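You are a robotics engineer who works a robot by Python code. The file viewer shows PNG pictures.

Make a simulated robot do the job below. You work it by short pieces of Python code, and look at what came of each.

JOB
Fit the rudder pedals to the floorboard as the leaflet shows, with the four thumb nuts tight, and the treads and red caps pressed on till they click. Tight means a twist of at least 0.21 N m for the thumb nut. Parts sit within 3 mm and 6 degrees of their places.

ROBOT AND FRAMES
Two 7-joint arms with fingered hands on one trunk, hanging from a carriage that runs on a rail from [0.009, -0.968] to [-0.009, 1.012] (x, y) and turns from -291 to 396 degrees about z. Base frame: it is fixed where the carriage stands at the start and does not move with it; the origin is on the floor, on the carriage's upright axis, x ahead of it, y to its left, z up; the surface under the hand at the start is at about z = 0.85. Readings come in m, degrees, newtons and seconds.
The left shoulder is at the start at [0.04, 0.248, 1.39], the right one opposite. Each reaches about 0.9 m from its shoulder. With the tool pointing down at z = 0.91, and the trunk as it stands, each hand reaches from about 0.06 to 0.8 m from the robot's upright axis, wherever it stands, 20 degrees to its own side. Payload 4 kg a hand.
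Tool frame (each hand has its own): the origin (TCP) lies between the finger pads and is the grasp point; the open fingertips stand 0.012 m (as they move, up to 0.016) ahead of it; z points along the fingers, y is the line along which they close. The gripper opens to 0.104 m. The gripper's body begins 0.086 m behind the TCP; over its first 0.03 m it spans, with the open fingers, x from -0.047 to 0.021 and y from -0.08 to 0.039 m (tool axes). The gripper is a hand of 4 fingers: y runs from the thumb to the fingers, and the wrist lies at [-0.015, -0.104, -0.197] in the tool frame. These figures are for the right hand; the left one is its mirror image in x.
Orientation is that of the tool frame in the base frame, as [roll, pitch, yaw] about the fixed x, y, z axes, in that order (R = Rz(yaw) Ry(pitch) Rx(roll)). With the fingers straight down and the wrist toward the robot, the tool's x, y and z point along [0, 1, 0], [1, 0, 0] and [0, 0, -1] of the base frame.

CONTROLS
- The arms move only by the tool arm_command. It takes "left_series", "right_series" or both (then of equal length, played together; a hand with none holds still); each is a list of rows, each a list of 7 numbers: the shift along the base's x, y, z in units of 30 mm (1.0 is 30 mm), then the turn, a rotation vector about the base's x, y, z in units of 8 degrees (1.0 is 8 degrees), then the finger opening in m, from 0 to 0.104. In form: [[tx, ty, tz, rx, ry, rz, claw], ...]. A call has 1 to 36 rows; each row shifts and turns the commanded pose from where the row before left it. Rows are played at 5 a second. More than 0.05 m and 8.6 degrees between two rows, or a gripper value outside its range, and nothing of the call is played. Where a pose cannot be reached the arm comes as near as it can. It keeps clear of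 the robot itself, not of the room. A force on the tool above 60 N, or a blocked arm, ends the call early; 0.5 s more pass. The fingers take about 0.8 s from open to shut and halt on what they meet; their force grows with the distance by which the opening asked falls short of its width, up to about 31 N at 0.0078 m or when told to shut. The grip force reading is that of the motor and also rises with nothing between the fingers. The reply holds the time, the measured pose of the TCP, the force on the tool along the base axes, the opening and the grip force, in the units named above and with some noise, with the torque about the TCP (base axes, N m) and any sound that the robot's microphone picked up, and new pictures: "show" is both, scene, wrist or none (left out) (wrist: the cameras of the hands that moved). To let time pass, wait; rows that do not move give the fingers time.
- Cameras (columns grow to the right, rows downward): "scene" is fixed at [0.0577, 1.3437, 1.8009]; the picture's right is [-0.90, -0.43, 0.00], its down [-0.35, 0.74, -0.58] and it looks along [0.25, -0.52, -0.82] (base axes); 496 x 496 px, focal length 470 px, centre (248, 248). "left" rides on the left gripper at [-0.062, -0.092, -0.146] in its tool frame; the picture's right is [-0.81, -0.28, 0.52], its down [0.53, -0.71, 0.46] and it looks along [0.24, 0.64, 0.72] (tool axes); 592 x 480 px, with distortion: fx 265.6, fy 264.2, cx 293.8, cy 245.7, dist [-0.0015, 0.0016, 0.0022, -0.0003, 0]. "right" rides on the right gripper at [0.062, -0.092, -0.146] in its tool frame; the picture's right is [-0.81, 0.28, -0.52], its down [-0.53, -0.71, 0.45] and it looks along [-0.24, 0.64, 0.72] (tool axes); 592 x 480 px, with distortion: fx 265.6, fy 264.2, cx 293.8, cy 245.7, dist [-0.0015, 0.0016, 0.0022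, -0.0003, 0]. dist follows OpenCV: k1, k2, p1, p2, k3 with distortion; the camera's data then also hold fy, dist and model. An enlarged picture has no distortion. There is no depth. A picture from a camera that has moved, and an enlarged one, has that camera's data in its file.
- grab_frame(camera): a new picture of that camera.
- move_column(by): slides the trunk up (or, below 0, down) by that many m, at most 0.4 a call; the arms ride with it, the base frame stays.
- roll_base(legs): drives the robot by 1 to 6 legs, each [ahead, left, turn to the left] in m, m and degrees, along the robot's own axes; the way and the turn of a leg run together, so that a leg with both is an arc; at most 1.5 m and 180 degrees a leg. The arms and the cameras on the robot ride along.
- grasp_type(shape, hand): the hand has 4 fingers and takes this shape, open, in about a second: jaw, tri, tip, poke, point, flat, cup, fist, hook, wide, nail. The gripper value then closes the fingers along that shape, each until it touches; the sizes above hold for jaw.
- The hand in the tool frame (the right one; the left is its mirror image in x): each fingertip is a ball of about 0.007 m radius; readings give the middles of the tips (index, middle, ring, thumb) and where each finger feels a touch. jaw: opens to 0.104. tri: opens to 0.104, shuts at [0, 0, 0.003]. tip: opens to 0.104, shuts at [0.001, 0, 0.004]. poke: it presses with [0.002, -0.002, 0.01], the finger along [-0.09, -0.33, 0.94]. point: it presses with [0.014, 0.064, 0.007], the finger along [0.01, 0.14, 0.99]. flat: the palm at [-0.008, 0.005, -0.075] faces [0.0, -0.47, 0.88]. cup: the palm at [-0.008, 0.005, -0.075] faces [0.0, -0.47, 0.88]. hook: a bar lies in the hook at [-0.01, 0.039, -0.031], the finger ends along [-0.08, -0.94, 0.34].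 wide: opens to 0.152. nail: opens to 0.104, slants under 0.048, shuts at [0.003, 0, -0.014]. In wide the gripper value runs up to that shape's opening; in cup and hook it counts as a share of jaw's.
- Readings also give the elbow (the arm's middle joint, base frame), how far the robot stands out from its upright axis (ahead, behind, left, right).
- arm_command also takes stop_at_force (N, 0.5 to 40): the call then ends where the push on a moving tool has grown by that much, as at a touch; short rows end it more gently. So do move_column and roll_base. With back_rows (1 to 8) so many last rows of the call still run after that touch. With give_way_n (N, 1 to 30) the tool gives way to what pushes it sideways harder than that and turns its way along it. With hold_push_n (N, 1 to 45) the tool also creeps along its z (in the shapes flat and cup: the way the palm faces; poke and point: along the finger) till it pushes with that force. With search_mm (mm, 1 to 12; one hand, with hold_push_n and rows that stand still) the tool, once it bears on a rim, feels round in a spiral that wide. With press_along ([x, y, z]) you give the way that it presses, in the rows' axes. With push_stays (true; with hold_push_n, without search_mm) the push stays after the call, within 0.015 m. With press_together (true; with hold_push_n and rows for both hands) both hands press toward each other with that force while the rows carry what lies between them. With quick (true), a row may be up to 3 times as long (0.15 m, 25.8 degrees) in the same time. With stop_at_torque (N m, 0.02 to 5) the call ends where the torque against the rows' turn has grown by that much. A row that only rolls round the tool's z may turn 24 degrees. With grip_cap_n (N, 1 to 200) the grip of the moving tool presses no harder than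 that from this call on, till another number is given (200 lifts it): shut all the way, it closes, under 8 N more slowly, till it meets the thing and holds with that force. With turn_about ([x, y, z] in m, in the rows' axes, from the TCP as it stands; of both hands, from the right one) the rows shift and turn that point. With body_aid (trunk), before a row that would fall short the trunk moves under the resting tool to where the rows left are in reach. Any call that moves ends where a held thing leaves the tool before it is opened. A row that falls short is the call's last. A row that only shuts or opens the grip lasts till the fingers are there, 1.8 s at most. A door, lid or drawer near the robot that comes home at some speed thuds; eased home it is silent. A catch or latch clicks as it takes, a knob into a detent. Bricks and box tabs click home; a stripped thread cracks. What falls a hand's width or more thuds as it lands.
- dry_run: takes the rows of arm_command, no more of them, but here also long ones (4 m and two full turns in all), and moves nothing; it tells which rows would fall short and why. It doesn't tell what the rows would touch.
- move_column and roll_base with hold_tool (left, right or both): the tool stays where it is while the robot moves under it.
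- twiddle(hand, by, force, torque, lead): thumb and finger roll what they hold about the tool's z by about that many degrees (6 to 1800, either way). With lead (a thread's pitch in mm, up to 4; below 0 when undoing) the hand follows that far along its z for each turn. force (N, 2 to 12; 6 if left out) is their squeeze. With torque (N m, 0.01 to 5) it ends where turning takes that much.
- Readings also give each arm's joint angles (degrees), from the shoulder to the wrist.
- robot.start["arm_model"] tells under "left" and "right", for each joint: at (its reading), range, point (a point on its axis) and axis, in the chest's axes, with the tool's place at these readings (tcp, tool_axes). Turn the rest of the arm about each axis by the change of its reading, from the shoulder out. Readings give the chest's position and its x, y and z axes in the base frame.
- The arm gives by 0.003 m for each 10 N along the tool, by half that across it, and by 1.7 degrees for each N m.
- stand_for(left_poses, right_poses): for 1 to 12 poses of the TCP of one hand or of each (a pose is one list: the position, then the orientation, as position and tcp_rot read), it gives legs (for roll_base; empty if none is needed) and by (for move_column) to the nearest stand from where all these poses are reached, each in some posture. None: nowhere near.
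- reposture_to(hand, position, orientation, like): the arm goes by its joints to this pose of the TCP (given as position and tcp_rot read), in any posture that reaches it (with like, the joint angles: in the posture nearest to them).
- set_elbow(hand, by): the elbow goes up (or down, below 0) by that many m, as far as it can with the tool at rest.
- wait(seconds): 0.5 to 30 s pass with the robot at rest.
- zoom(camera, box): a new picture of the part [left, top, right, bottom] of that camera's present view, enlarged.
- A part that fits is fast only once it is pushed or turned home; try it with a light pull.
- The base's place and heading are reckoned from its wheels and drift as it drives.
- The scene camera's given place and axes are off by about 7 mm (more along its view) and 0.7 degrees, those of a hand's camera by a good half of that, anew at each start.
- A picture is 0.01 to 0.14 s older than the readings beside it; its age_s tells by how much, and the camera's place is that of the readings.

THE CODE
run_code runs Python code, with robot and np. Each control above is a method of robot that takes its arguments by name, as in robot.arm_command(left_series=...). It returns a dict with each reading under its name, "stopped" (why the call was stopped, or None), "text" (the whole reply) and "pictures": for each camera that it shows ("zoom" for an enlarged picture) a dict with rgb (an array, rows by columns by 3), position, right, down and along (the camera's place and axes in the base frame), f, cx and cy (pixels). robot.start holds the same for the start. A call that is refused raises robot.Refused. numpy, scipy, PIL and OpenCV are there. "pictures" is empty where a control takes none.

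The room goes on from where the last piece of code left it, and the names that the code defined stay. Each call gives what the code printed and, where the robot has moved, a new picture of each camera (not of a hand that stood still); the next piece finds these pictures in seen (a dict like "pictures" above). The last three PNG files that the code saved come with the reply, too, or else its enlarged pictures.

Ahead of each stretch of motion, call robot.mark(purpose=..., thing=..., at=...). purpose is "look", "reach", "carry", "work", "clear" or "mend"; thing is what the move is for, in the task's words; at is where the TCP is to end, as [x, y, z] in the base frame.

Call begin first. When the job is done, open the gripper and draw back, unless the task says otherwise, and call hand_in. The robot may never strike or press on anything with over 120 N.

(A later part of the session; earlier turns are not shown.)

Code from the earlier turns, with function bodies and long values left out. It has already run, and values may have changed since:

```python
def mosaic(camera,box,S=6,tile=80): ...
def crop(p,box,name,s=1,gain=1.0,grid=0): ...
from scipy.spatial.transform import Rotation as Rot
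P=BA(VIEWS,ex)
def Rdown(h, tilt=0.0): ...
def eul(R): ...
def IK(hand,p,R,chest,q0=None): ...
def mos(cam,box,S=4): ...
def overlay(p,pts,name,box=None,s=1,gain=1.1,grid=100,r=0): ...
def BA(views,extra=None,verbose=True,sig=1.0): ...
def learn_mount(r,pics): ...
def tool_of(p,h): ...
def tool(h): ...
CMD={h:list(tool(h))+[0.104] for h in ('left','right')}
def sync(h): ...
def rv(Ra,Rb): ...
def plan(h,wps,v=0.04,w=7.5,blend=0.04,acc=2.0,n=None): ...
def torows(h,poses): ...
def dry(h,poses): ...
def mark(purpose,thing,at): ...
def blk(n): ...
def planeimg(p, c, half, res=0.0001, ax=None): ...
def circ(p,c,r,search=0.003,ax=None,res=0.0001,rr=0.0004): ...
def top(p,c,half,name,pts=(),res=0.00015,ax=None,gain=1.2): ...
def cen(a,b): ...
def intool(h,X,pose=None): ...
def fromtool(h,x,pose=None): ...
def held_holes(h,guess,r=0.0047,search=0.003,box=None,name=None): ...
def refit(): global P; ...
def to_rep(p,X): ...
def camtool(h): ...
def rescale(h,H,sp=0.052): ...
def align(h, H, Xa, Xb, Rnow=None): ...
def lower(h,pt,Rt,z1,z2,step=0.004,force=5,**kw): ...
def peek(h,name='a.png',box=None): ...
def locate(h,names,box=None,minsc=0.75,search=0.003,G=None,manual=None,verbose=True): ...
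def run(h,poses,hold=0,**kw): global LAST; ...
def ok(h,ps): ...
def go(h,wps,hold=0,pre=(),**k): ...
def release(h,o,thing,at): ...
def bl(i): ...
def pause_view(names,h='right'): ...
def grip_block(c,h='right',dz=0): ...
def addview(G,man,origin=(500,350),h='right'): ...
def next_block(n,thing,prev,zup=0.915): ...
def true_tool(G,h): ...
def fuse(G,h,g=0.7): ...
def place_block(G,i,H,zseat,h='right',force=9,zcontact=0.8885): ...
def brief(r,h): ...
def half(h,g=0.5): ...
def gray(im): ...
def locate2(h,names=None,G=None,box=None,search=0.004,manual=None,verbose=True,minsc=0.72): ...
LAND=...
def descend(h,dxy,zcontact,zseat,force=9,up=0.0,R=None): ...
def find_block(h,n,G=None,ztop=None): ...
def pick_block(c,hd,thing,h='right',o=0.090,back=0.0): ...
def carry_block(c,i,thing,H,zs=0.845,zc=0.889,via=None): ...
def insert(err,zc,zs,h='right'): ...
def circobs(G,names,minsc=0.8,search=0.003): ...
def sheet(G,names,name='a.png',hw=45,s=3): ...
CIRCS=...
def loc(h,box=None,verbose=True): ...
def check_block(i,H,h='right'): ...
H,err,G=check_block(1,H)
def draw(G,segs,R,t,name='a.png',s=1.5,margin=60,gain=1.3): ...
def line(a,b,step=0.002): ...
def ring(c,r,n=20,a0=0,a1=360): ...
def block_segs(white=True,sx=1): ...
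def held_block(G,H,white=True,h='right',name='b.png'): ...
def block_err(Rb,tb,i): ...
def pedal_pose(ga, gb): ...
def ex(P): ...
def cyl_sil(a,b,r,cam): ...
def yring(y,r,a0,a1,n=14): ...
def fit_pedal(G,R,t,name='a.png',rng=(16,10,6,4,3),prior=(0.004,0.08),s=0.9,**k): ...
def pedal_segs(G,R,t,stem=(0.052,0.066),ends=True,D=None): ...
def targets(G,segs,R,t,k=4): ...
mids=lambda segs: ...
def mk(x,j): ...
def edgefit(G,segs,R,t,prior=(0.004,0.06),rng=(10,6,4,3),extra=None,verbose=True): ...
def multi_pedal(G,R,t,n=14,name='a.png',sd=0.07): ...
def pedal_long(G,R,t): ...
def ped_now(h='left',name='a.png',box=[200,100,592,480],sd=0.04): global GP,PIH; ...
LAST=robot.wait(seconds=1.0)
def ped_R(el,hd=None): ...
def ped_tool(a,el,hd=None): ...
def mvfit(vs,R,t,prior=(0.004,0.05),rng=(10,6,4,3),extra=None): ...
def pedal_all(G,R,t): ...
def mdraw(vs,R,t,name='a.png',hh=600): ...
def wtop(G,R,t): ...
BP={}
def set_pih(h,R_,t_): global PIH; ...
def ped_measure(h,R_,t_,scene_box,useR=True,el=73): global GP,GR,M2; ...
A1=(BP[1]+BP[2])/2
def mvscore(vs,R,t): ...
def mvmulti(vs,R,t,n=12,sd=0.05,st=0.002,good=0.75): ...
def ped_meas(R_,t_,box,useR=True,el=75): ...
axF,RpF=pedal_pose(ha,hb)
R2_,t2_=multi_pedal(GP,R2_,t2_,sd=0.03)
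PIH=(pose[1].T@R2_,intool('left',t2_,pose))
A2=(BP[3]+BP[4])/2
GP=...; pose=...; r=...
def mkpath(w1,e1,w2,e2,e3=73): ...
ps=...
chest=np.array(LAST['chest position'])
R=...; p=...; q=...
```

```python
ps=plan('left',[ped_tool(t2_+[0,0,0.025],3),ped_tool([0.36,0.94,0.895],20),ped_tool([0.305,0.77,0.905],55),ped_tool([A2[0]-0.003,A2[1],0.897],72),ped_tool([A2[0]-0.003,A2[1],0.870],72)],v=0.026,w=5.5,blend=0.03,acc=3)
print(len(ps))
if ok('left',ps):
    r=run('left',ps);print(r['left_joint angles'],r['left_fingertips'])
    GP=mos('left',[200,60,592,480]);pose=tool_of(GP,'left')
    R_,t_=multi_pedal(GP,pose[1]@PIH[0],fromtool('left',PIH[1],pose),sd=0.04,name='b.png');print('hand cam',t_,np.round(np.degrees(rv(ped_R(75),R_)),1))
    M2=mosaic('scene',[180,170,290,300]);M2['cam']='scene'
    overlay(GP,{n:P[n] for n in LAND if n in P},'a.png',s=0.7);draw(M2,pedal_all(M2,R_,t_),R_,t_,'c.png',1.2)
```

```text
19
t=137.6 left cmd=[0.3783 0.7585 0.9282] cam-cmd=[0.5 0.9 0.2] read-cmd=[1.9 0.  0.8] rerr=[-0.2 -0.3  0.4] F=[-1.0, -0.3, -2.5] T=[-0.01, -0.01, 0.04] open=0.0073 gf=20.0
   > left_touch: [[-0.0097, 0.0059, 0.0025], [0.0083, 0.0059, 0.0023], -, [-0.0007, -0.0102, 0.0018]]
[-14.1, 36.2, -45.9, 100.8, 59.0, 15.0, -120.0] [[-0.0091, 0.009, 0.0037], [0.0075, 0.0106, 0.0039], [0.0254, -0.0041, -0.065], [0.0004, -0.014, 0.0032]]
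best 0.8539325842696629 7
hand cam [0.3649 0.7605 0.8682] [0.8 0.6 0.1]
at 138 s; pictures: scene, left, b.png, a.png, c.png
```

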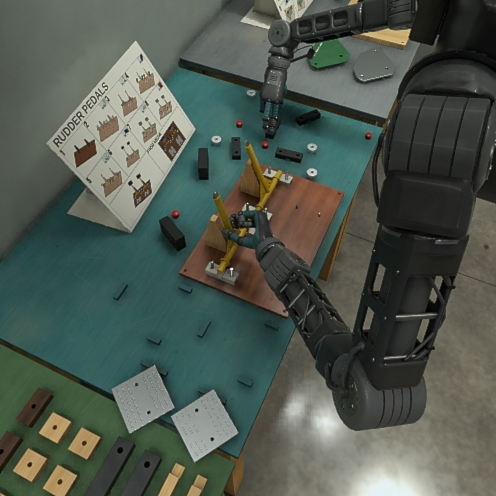

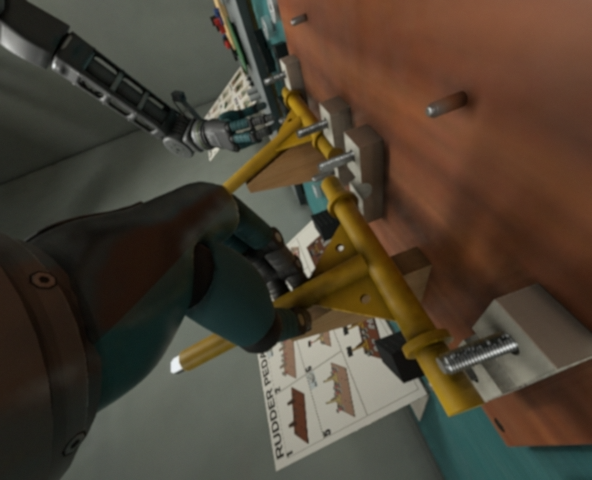

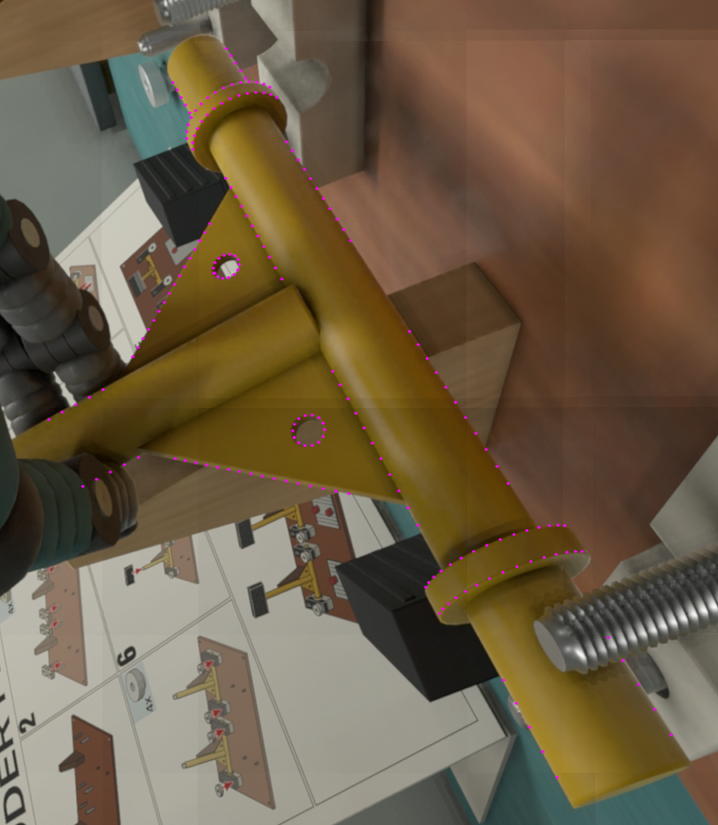

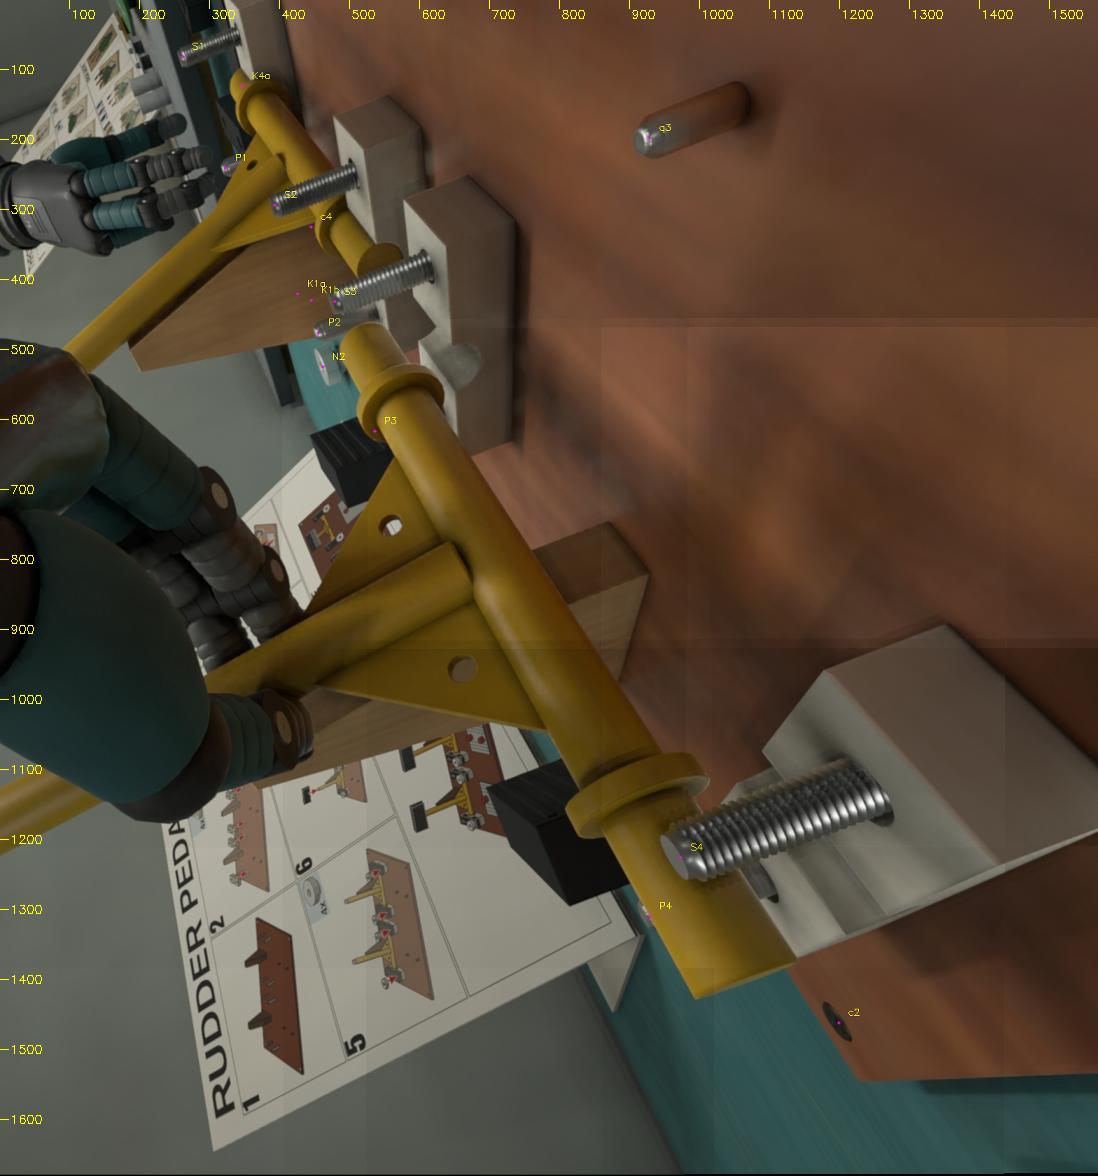

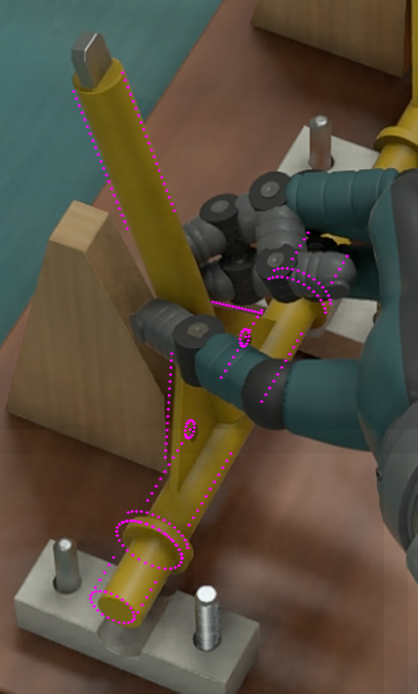

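```python
o={n:((u+.5)/.7-.5,(v+.5)/.7-.5) for n,(u,v) in dict(q3=(643,139),S4=(675,857),c2=(837,1021),S3=(334,301),S2=(276,206),S1=(182,56),P2=(317,332)).items()}
GP['ps']=0.001;GP['sig']=1.5;GP['d']=np.zeros(6);locate('left',[],G=GP,manual={n:np.array(v) for n,v in o.items()})
vs=[(GP,pedal_segs),(M2,pedal_all)]
R_,t_=mvmulti(vs,R_,t_,good=0.75,n=6,sd=0.02);print(t_,np.round(np.degrees(rv(ped_R(75),R_)),1));mdraw(vs,R_,t_,'b.png')
if np.linalg.norm((t_-A2)[:2])<0.006 and mvscore(vs,R_,t_)>0.65:
    set_pih('left',R_,t_);oo=CMD['left'][2]
    ps=[ped_tool([A2[0],A2[1],z],75) for z in (t_[2]-0.002,0.863,0.860,0.8575,0.855,0.853,0.851,0.849,0.8475,0.846)]
    r=run('left',[(p,R,oo) for p,R,_ in ps],stop_at_force=4)
    p,R,_=CMD['left'];R_,t_=ped_meas(R@PIH[0],p+R@PIH[1],[180,170,290,300],useR=False)
```

```text
locate [-0.34  0.29 -0.96 -1.11 -3.57  0.25] {'q3': 0.5, 'S4': 0.6, 'c2': 0.5, 'S3': 1.8, 'S2': 3.7, 'S1': 0.5, 'P2': 0.6}
score 0.88 0
[0.3631 0.7617 0.8683] [1.  0.4 1.1]
t=140.4 left cmd=[0.3784 0.7575 0.9091] cam-cmd=[ 1.4  0.4 -0. ] read-cmd=[ 1.1 -0.5  0.2] rerr=[-0.1 -0.3  0.2] F=[0.6, -1.1, -1.4] T=[-0.05, -0.03, 0.02] open=0.0072 gf=19.6
   > left_touch: [[-0.0088, 0.006, 0.0025], [0.0084, 0.0057, 0.0035], -, [-0.0004, -0.0088, 0.0013]]
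   > stopped in row 10 (left hand): the force on the tool changed by as much as was asked; the commanded pose now lies on the row's line, as far along as the tool got
score 0.86 0
[0.363  0.7584 0.8483] [-0.1  0.9 -0.3]
at 140 s; pictures: scene, left, b.png, a.png
```

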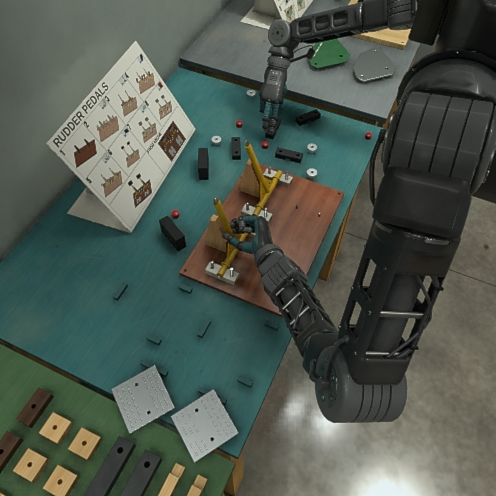

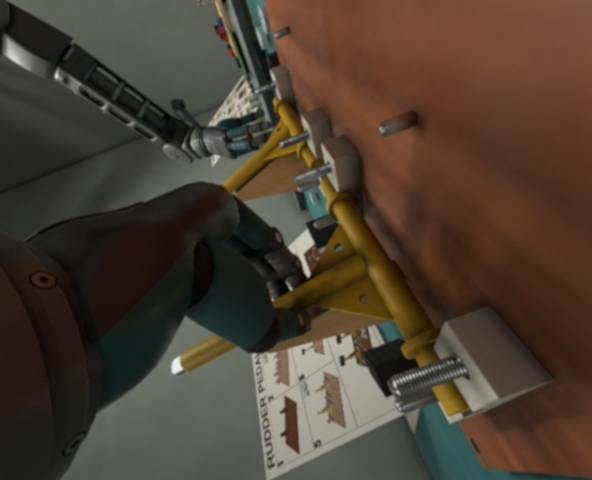

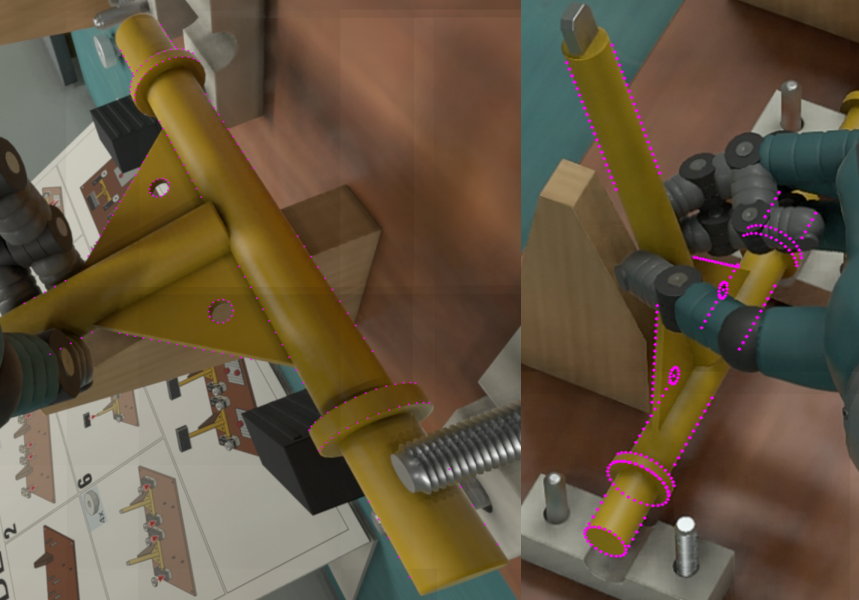

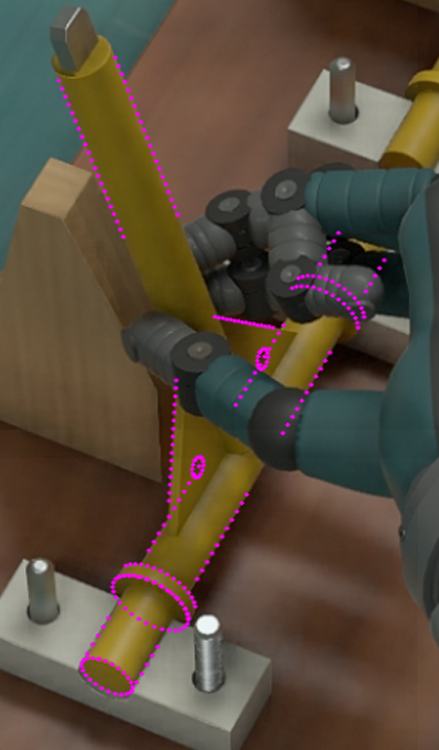

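```python
set_pih('left',R_,t_)
ps=[ped_tool(t_+[0,0,0.0],e) for e in (72.5,70.5)];ps=[(p,R,CMD['left'][2]) for p,R,_ in ps]
r=run('left',ps,stop_at_force=3)
p,R,_=CMD['left'];back=p-R[:,2]*0.05
release('left',0.05,'rudder pedal',back);half('left',0.7)
mark('clear','rudder pedal',[0.36,1.165,0.93])
ps=plan('left',[(back,None,None),([0.31,0.86,0.98],Rdown(-85,-30),None),([0.35,1.10,0.97],Rdown(-45),0.09),([0.36,1.165,0.93],Rdown(-35),0.1)],blend=0.05)
if ok('left',ps):
    r=run('left',ps);print(r['left_joint angles'])
    GH=mos('left',[200,100,592,480]);overlay(GH,{n:P[n] for n in P},'a.png',s=0.7)
    M3=mosaic('scene',[180,130,320,300]);M3['cam']='scene'
    vs=[(M3,pedal_all)];PED={}
    for k,A in ((1,A1),(2,A2)):
        PED[k]=mvmulti(vs,ped_R(68),A,n=3,sd=0.01);print(PED[k][1],np.degrees(rv(ped_R(68),PED[k][0])))
    crop(M3,[0,0,840,1020],'b.png',1,1.3)
```

```text
t=141.3 left cmd=[0.3821 0.7576 0.908 ] cam-cmd=[ 0.2 -0.7  0.7] read-cmd=[-0.2 -0.1 -0.3] rerr=[-0.1 -0.1  0.1] F=[0.5, -0.2, -1.4] T=[-0.02, -0.02, 0.01] open=0.0069 gf=19.8
   > left_touch: [[-0.0092, 0.0064, 0.0044], [0.0079, 0.0064, 0.0028], -, [-0.001, -0.009, 0.0017]]
t=142.9 left cmd=[0.3821 0.7576 0.908 ] cam-cmd=[ 0.1 -0.9  0.7] read-cmd=[-0.3 -0.3 -0.3] rerr=[-0.1 -0.2  0.1] F=[-0.2, 1.0, -0.5] T=[0.02, 0.01, -0.04] open=0.05 gf=0.1
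   > left_mean force: [0.2, 0.14, -0.16]
t=146.7 left cmd=[0.36  1.165 0.93 ] cam-cmd=[ 0.7 -0.4  1.4] read-cmd=[ 1.2 -0.7  0.5] rerr=[ 0.2  0.1 -0.3] F=[0.1, -0.4, -0.6] T=[-0.03, -0.07, 0.01] open=0.0951 gf=0.0
[-20.8, 34.2, 22.9, 89.5, 72.0, -63.5, -65.0]
score 0.92 0
[0.3642 0.56   0.849 ] [0.1532 0.2544 0.1406]
score 0.95 0
[0.363  0.7581 0.848 ] [0.1377 0.4331 0.1737]
at 147 s; pictures: scene, left, a.png, b.png
```

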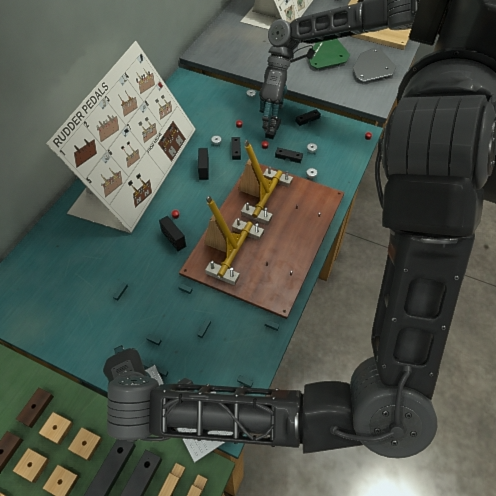

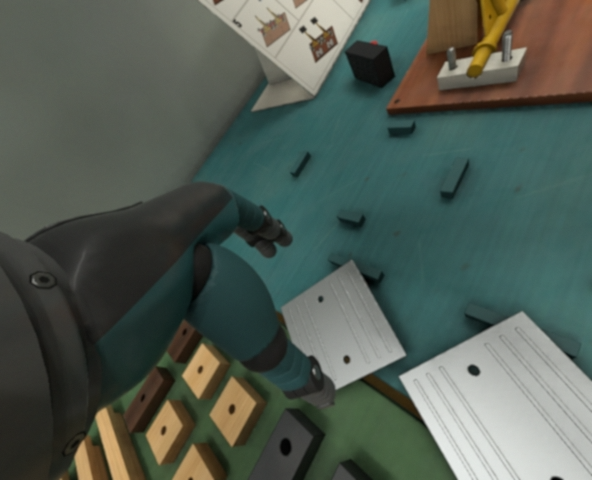

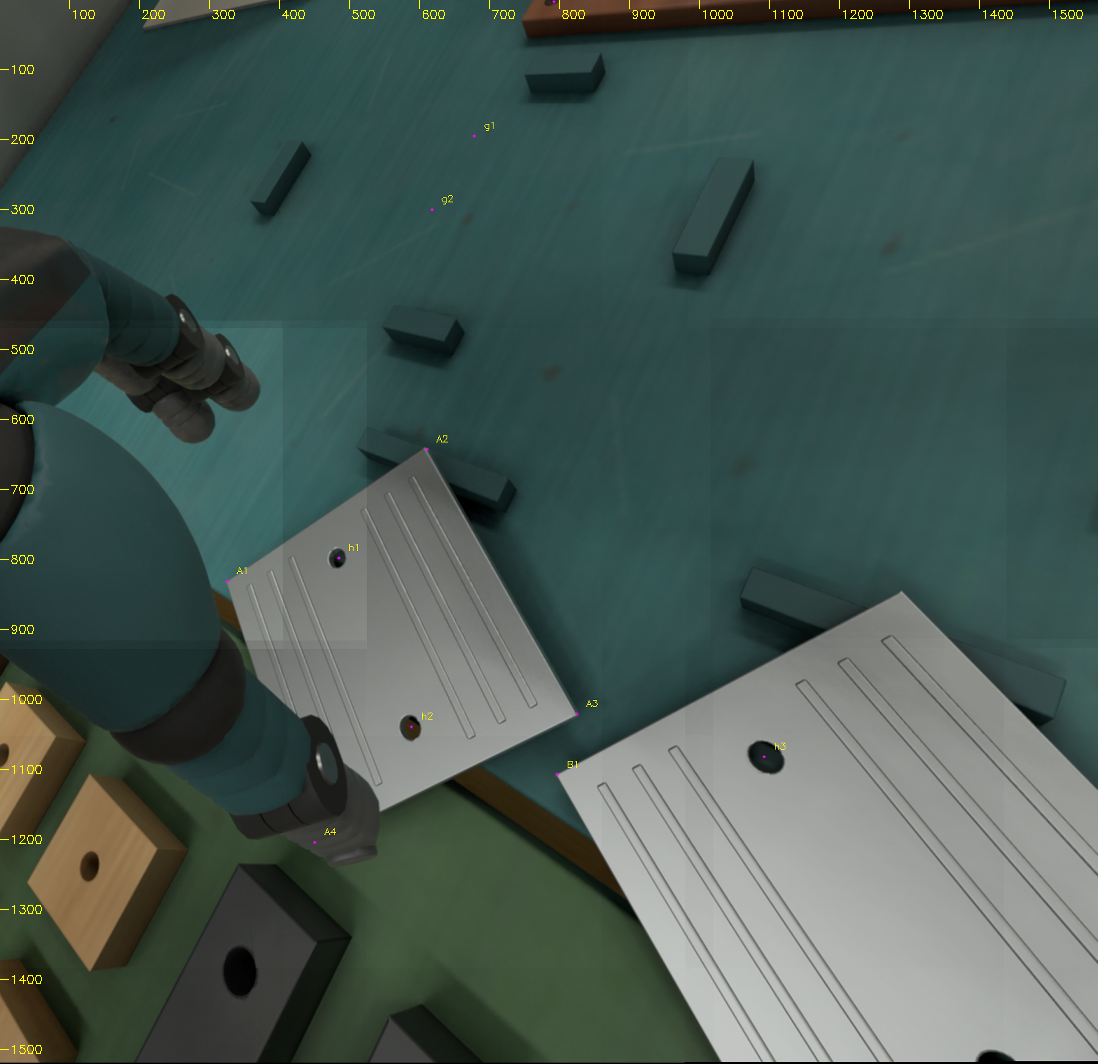

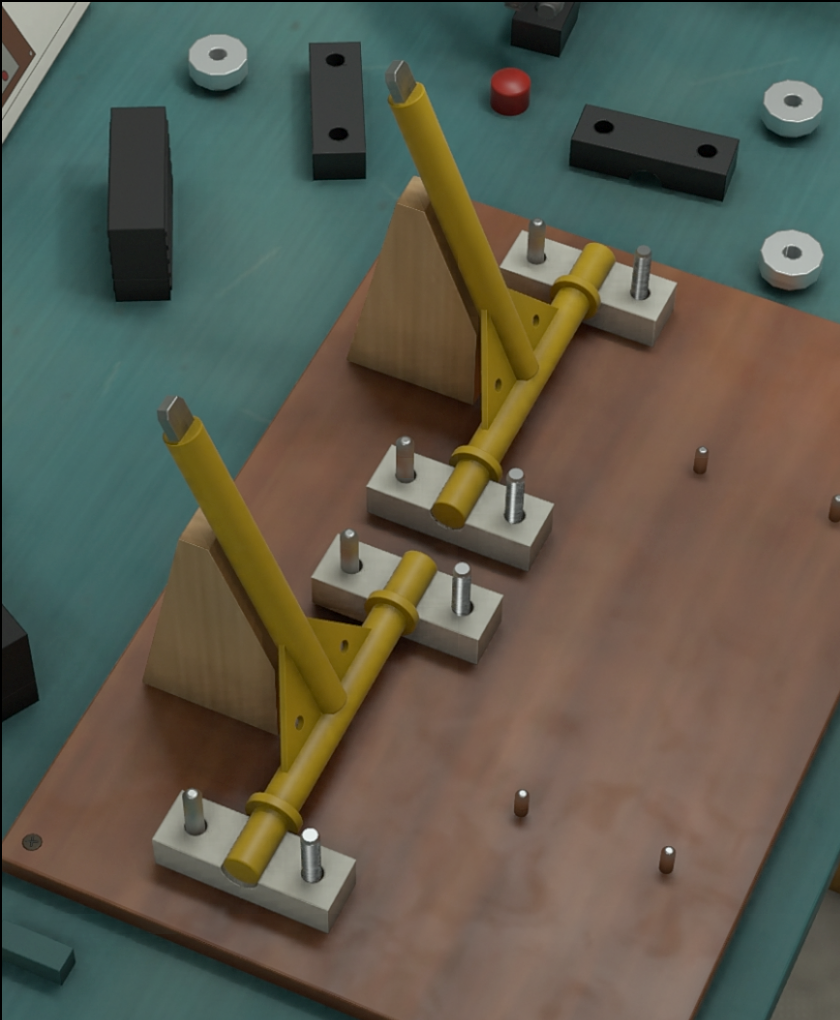

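```python
ZK=P['K4a'][2]
def find_block(h,n,G=None):
    G=G or mos(h,[120,170,400,450]);z=ZK
    a,b=[circ(G,np.r_[P[n+k][:2],z],0.0047,0.005,rr=0.0001) for k in 'ab']
    print(n,a,b,'dist %.1f'%(1000*np.linalg.norm(a[0]-b[0])),'shift',(a[0]-P[n+'a'])[:2]*1000,(b[0]-P[n+'b'])[:2]*1000)
    top(G,(a[0]+b[0])/2,0.07,'a.png',[a[:2],b[:2]],res=0.00025,gain=1.5)
    return cen(a[0],b[0])+(min(a[2],b[2])>0.5 and abs(np.linalg.norm(a[0]-b[0])-0.052)<0.001,)
def forget(*ns):
    for n in ns:
        for L_ in (LAND,CIRCS):
            if n in L_: L_.remove(n)
def pick_block(c,hd,thing,h='right',o=0.092,back=0.0):
    half(h,0.6);c=c-back*Rdown(hd)[:,1];mark('reach',thing,[c[0],c[1],0.8345])
    z0=CMD[h][0][2]
    r=go(h,[([c[0],c[1],z0-0.012],Rdown(hd),o),([c[0],c[1],0.8345],None,None)],v=0.015,blend=0.01)
    if r['stopped'] or abs(r[h+'_force'][2])>5: raise RuntimeError('touch')
    p,R,_=CMD[h];r=run(h,[(p,R,0.0)],grip_cap_n=15)
    if r[h+'_gripper_force']<8: r=run(h,[(p,R,0.0)],grip_cap_n=15)
    if not 0.069<r[h+'_opening']<0.078: raise RuntimeError('grip')
    z=intool(h,[c[0],c[1],ZK])[2]
    H=held_holes(h,[[0,0.026,z],[0,-0.026,z]],search=0.004);Hs=rescale(h,H);print('scaled',Hs*1000)
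    return (H+Hs)/2
def block_segs(white=True,sx=1):
    w,l,hh=0.013*sx,0.039,0.018
    S=[ring([0,.026,0],.0047),ring([0,-.026,0],.0047),line([w,l,0],[-w*.8,l,0]),line([w,-l,0],[w*.2,-l,0]),line([w,-l,0],[w,-l,hh]),line([w,-l,hh],[w*.1,-l,hh])]
    S+=[line([w,l,0],[w,-l,0]),line([w,-l,hh],[w,-.009,hh]),line([w,l,hh],[w,.009,hh]),line([-w,l,0],[-w,.028,0])]
    return S
def cap_path(c,i,H,first=None,zc=0.8895):
    h='right';pt,Rt,hd=align(h,H,P['P%d'%i],P['S%d'%i]);mark('carry','black bearing cap',[pt[0],pt[1],0.865])
    wp=[([c[0],c[1],0.895],None,None)]+(first or [])
    if i>1: wp+=[([0.288,0.50,0.925],Rt,None)] if c[0]>0.33 and not first else []
    if i>1: wp+=[([0.288,pt[1]-0.005,0.925],Rt,None)]
    wp+=[([pt[0],pt[1],0.922],Rt,None),([pt[0],pt[1],zc+0.011],Rt,None)]
    return plan(h,wp,blend=0.04,acc=3),pt,Rt
def cap_check(i,H,h='right'):
    G=loc(h);H=held_holes(h,H,search=0.0025)
    err=fromtool(h,H,true_tool(G,h))-[P['P%d'%i],P['S%d'%i]];print('err',np.round(err*1000,1).tolist())
    overlay(G,{n:P[n] for n in LAND if n in P},'a.png',s=0.5);return H,err,G
forget('g1','g2')
fb=find_block('right','K2');print(fb)
c,hd,good=fb;assert good
H=pick_block(c,hd+180,'black bearing cap');forget('K2a','K2b')
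half('right',0.5)
ps,pt,Rt=cap_path(c,4,H,first=[([0.33,0.40,0.92],Rdown(40),None),([0.288,0.52,0.925],Rdown(10),None)]);print(len(ps))
print(robot.dry_run(right_series=torows('right',ps))['text'])
```

```text
K2 (array([0.4661, 0.2675, 0.8374]), 0.0047, 0.88) (array([0.4611, 0.3192, 0.8374]), 0.0046, 0.94) dist 52.0 shift [0.5 0.6] [0.6 0.5]
(array([0.4636, 0.2934, 0.8374]), np.float64(-84.43677413066007), np.True_)
t=147.9 right cmd=[0.4636 0.2934 0.8345] cam-cmd=[-0.7  1.5  1.2] read-cmd=[-0.8  0.8  1. ] rerr=[ 0.  -0.   0.2] F=[0.1, 0.2, 0.8] T=[0.0, -0.01, -0.02] open=0.0939 gf=0.2
t=149.2 right cmd=[0.4636 0.2934 0.8345] cam-cmd=[-0.8  1.3  1.4] read-cmd=[-0.9  0.8  1.1] rerr=[-0.  -0.   0.1] F=[-0.8, 0.1, 0.3] T=[-0.03, 0.02, -0.01] open=0.078 gf=15.0
   > right_mean force: [0.05, 0.06, -0.14]
   > right_touch: [[0.009, 0.0373, 0.0041], [-0.0095, 0.0373, 0.0045], -, [0.0, -0.0409, 0.0019]]
Traceback (most recent call last):
  File "code73", line 42, in <module>
    H=pick_block(c,hd+180,'black bearing cap');forget('K2a','K2b')
  File "code73", line 19, in pick_block
    if not 0.069<r[h+'_opening']<0.078: raise RuntimeError('grip')
                                        ^^^^^^^^^^^^^^^^^^^^^^^^^^
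RuntimeError: grip
at 149 s; pictures: scene, right, a.png
```

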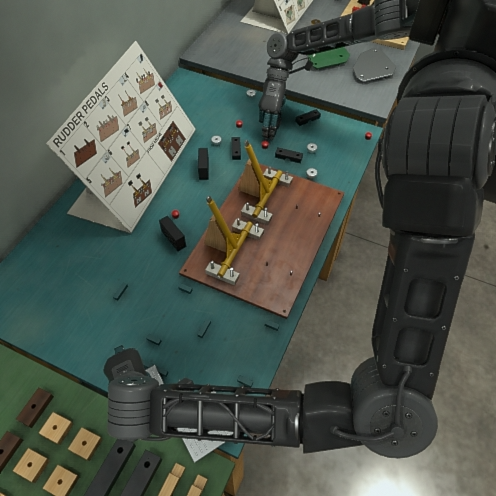

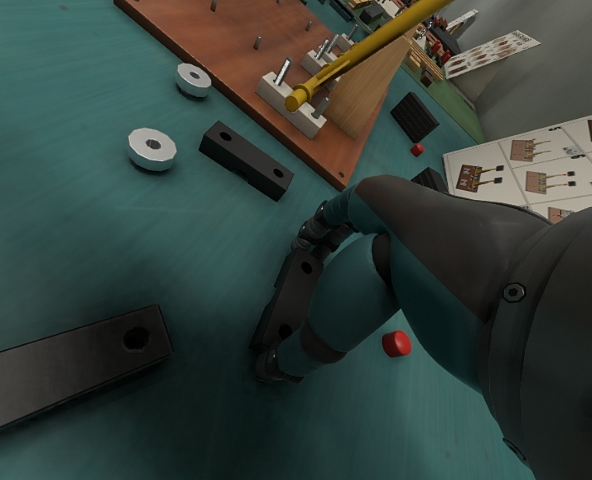

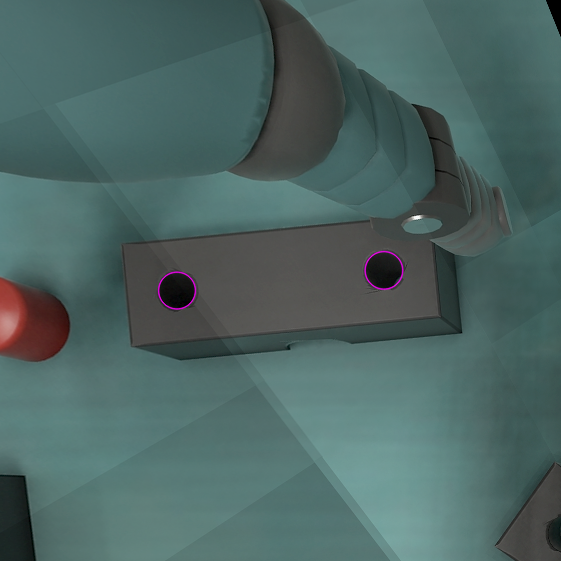

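```python
def in_hand(c,h='right'):
    z=intool(h,[c[0],c[1],ZK])[2]
    H=held_holes(h,[[0,0.026,z],[0,-0.026,z]],search=0.004);Hs=rescale(h,H);print('scaled',Hs*1000)
    return (H+Hs)/2
def pick_block(c,hd,thing,h='right',o=0.092,back=0.0):
    half(h,0.6);c=c-back*Rdown(hd)[:,1];mark('reach',thing,[c[0],c[1],0.8345])
    z0=CMD[h][0][2]
    r=go(h,[([c[0],c[1],z0-0.012],Rdown(hd),o),([c[0],c[1],0.8345],None,None)],v=0.015,blend=0.01)
    if r['stopped'] or abs(r[h+'_force'][2])>5: raise RuntimeError('touch')
    p,R,_=CMD[h];r=run(h,[(p,R,0.0)],grip_cap_n=15)
    if r[h+'_gripper_force']<8: r=run(h,[(p,R,0.0)],grip_cap_n=15)
    T=r[h+'_touch']
    if not 0.069<r[h+'_opening']<0.080 or any(T[k] is None or T[k][2]<0 for k in (0,1,3)): raise RuntimeError('grip')
    return in_hand(c,h)
H=in_hand(c);forget('K2a','K2b')
half('right',0.5)
ps,pt,Rt=cap_path(c,4,H,first=[([0.33,0.40,0.92],Rdown(40),None),([0.288,0.52,0.925],Rdown(10),None)]);print(len(ps))
if ok('right',ps):
    r=run('right',ps);print(r['right_joint angles'])
    H,err,G=cap_check(4,H)
```

```text
held [[ -1.2241  24.1692  -1.5725]
 [ -0.9156 -27.9004  -1.5725]] [(0.0047, 0.92), (0.0048, 0.69)] dist 52.07
scaled [[ -1.1377  24.0085  -1.7703]
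 [ -0.8297 -27.9906  -1.7703]]
26
t=156.1 right cmd=[0.3644 0.833  0.9005] cam-cmd=[ 0.2  2.4 -1.2] read-cmd=[ 1.8  0.6 -1.6] rerr=[0.1 0.  0.2] F=[1.1, 0.2, -0.4] T=[-0.02, -0.02, 0.02] open=0.072 gf=14.8
   > right_touch: [[0.0075, 0.0371, 0.0044], [-0.0092, 0.0372, 0.0039], -, [0.0001, -0.0407, 0.0032]]
[24.6, -6.7, -80.6, 72.0, -13.6, -76.5, 82.9]
locate [ 0.3 -0.3 -0.4 -0.1 -0.4 -0.3] {'P2': (0.3, 0.9), 'P3': (0.4, 0.9), 'S3': (0.1, 0.95), 'c2': (0.2, 0.96)}
held [[ -1.1862  24.3888  -1.6715]
 [ -0.8816 -27.4456  -1.6716]] [(0.0046, 0.88), (0.0046, 0.72)] dist 51.84
err [[0.9, 2.1, 28.7], [1.0, 2.0, 24.5]]
at 156 s; pictures: scene, right, a.png
```

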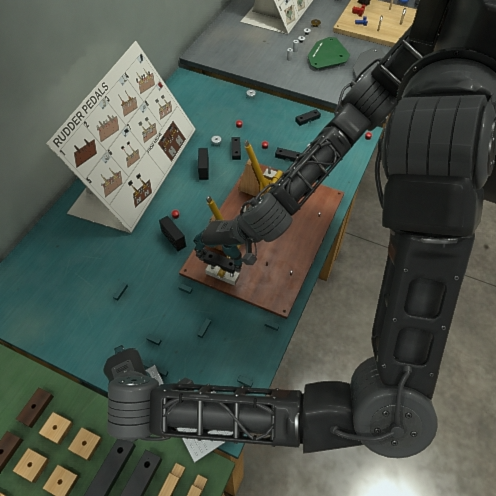

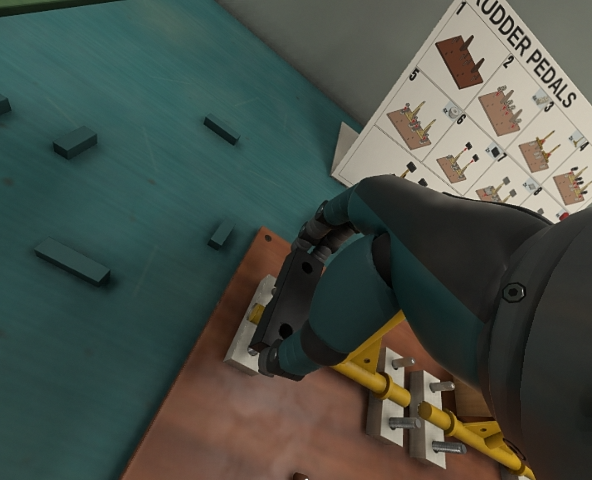

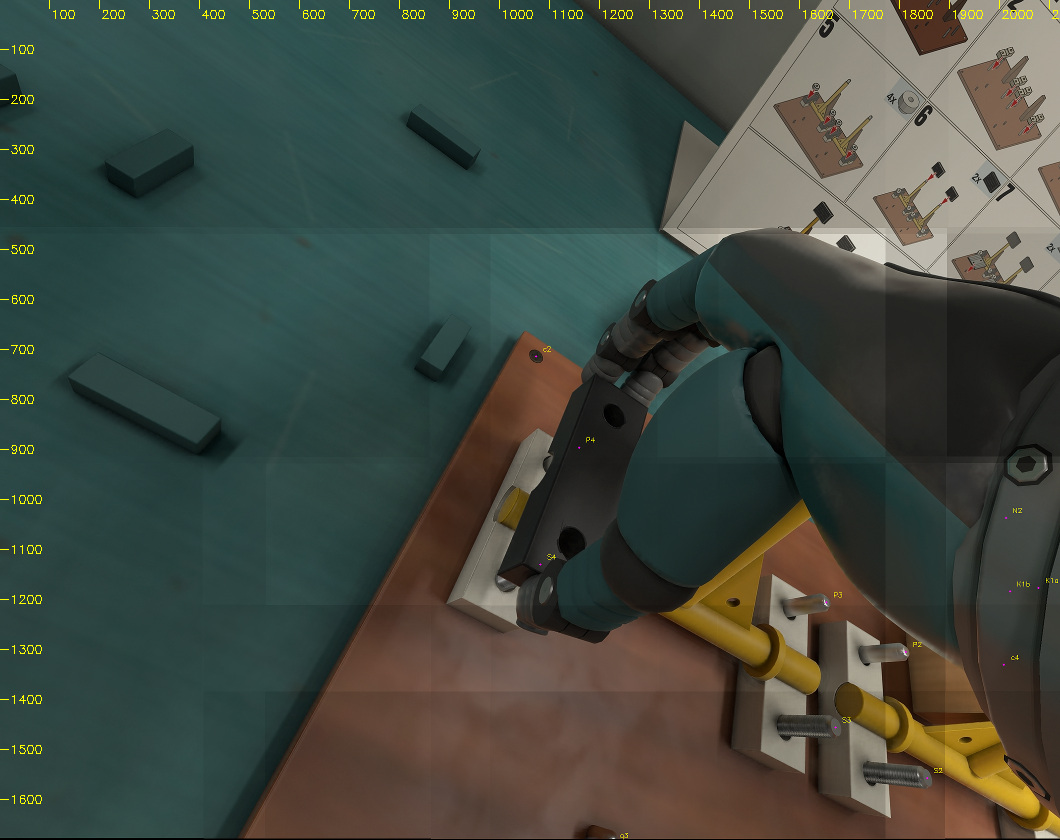

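```python
def seat_cap(err,H,bias=(0,0),g=0.75,h='right'):
    e=err.mean(0);yaw=-(err[0][1]-err[1][1])/0.052
    R=Rot.from_rotvec([0,0,yaw*0.7]).as_matrix()@CMD[h][1]
    zc=CMD[h][0][2]-(err[1][2]-0.018);zs=zc-0.027
    r=descend(h,-e[:2]*g+bias,zc,zs,R=R,force=7)
    z=CMD[h][0][2] if r['stopped'] else r[h+'_position'][2]
    print('contact',zc,'seat',zs,'now',z)
    if r['stopped'] and z>zc-0.0075:
        p,R,o=CMD[h];r=run(h,[(p,R,o)]*3,hold_push_n=7,search_mm=3);peek(h);z=r[h+'_position'][2]
    return z-zs
print(seat_cap(err,H,bias=(-0.0003,0.0002)))
```

```text
t=159.0 right cmd=[0.3634 0.8316 0.865 ] cam-cmd=[0.5 0.9 1.9] read-cmd=[ 0.9 -0.   1.4] rerr=[-0.  -0.  -0.1] F=[0.0, 0.9, 0.6] T=[-0.03, -0.01, -0.03] open=0.0731 gf=14.8
   > right_touch: [[0.0079, 0.0374, 0.0044], [-0.0084, 0.0371, 0.0035], -, [0.0006, -0.0412, 0.0026]]
contact 0.8939941317804734 seat 0.8669941317804734 now 0.8664
-0.0005941317804734059
at 159 s; pictures: scene, right, a.png
```

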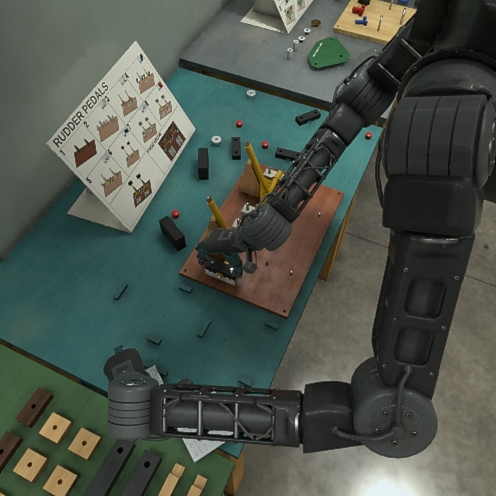

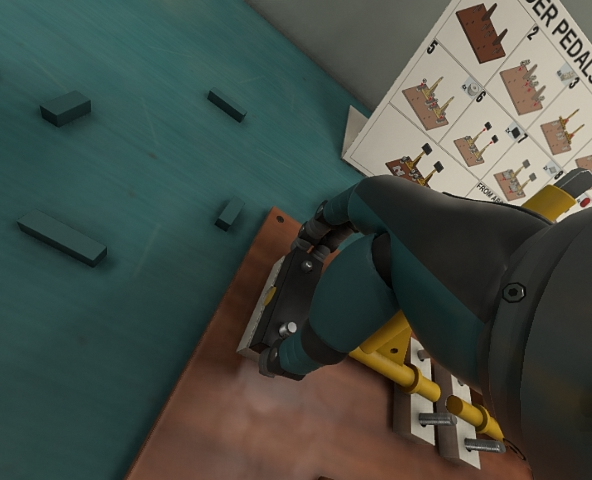

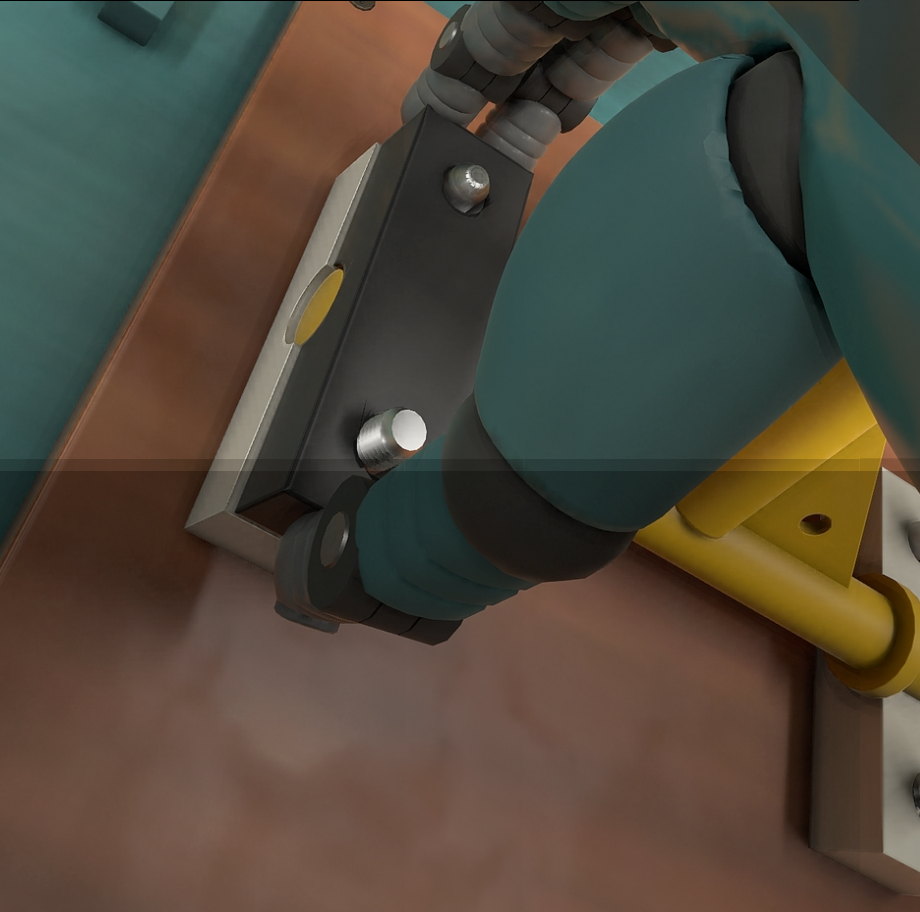

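```python
def next_cap(n,prev,flip=0,via=None,zup=0.92):
    p=CMD['right'][0].copy()
    release('right',0.092,prev,[p[0],p[1],zup]);half('right',0.8)
    c,hd=blk(n);hd+=flip
    mark('reach','black bearing cap',[c[0],c[1],0.8345])
    wp=[([p[0],p[1],zup],None,None)]
    if p[1]>0.55: wp+=[([0.286,p[1]-0.003,zup+0.005],None,None),([0.286,0.50,zup+0.005],Rdown(hd*0.3),None)]
    wp+=(via or [])+[([c[0],c[1],0.91],Rdown(hd),None),([c[0],c[1],0.870],None,None)]
    r=go('right',wp,blend=0.04,hold=1);print(r['right_joint angles'])
    return find_block('right',n)
fb=next_cap('K4','black bearing cap');print(fb)
```

```text
t=160.2 right cmd=[0.3634 0.8316 0.865 ] cam-cmd=[ 0.9 -1.4 -0.2] read-cmd=[ 1.3 -0.3  0.8] rerr=[ 0.   0.  -0.1] F=[-0.3, 0.0, 0.0] T=[0.0, 0.0, -0.01] open=0.0925 gf=0.1
   > right_mean force: [0.0, 0.32, 0.28]
t=164.2 right cmd=[0.3745 0.3807 0.87  ] cam-cmd=[-1.4  0.9 -0.7] read-cmd=[-1.  -0.5 -1.7] rerr=[-0.1  0.1  0. ] F=[0.6, -0.2, 0.2] T=[0.01, 0.01, -0.01] open=0.0925 gf=0.0
[31.3, 63.6, -89.7, 106.0, -8.3, -38.5, 90.4]
K4 (array([0.401 , 0.3847, 0.8374]), 0.0047, 0.88) (array([0.3494, 0.3782, 0.8374]), 0.0047, 0.79) dist 52.1 shift [0.7 0.7] [0.6 0.8]
(array([0.3752, 0.3815, 0.8374]), np.float64(7.144225921250596), np.True_)
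at 164 s; pictures: scene, right, a.png
```

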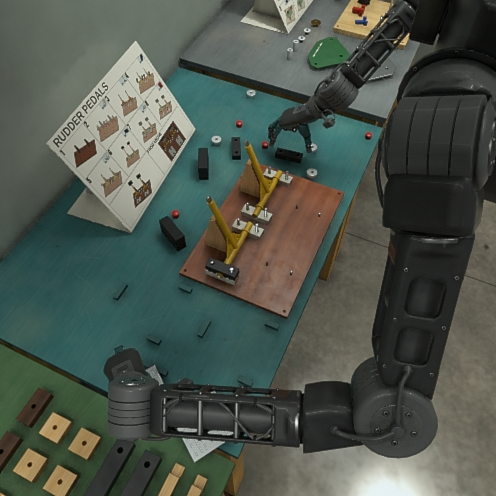

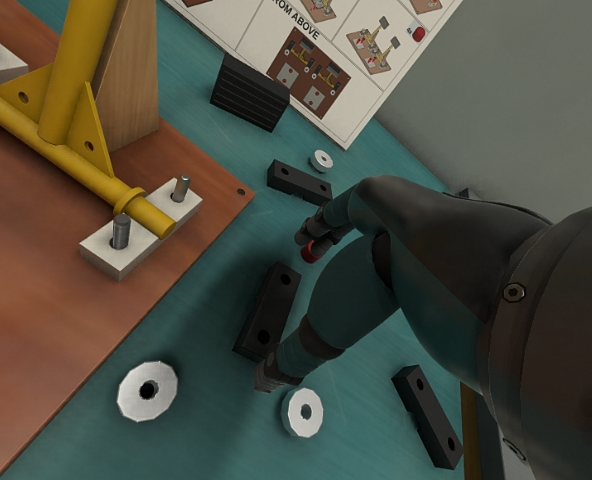

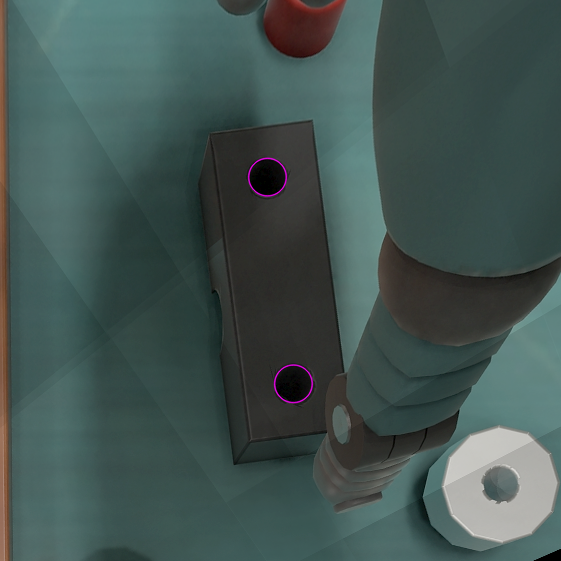

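```python
c,hd,good=fb;assert good
H=pick_block(c,hd,'black bearing cap');forget('K4a','K4b')
half('right',0.5)
ps,pt,Rt=cap_path(c,3,H,first=[([0.288,0.47,0.925],Rdown(2),None)]);print(len(ps))
if ok('right',ps):
    r=run('right',ps);print(r['right_joint angles'])
    H,err,G=cap_check(3,H)
```

```text
t=165.6 right cmd=[0.3752 0.3815 0.8345] cam-cmd=[ 1.1  0.5 -0.7] read-cmd=[ 1.3 -0.2 -0.2] rerr=[-0.1  0.   0.1] F=[0.0, 0.6, -1.0] T=[0.02, 0.01, -0.03] open=0.0925 gf=0.1
t=167.1 right cmd=[0.3752 0.3815 0.8345] cam-cmd=[ 0.9  0.4 -0.7] read-cmd=[ 1.2 -0.3 -0.2] rerr=[-0.1  0.   0.1] F=[0.1, -0.8, -0.4] T=[0.02, 0.01, -0.01] open=0.0735 gf=15.0
   > right_mean force: [-0.03, 0.01, -0.03]
   > right_touch: [[0.008, 0.0389, 0.0039], [-0.0096, 0.0391, 0.0038], -, [0.0004, -0.0393, 0.0035]]
held [[ -0.6078  26.0232  -3.6543]
 [  0.173  -25.7763  -3.656 ]] [(0.0045, 0.75), (0.0046, 0.74)] dist 51.81
scaled [[ -0.8453  26.4759  -3.1138]
 [ -0.0615 -25.5182  -3.1155]]
15
t=170.5 right cmd=[0.3634 0.6881 0.9005] cam-cmd=[ 0.9 -0.7  0.3] read-cmd=[ 1.  -0.8  1.4] rerr=[ 0.   0.1 -0.1] F=[-0.1, 0.9, -0.2] T=[0.0, 0.02, 0.02] open=0.0741 gf=14.9
   > right_touch: [[0.0087, 0.0385, 0.0037], [-0.0079, 0.0392, 0.0039], -, [0.0004, -0.039, 0.0029]]
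[30.3, 19.9, -87.5, 97.8, -6.0, -77.3, 88.2]
locate [-0.7  0.3  0.7 -0.1  0.3  0.6] {'P1': (0.8, 0.75), 'S2': (0.5, 0.76), 'S4': (0.6, 0.76), 'c2': (1.9, 0.97)}
held [[ -0.2193  25.8588  -3.3836]
 [  0.4686 -26.3397  -3.385 ]] [(0.0046, 0.89), (0.0045, 0.69)] dist 52.20
err [[-0.3, 0.1, 33.0], [-0.5, 0.0, 28.7]]
at 171 s; pictures: scene, right, a.png
```

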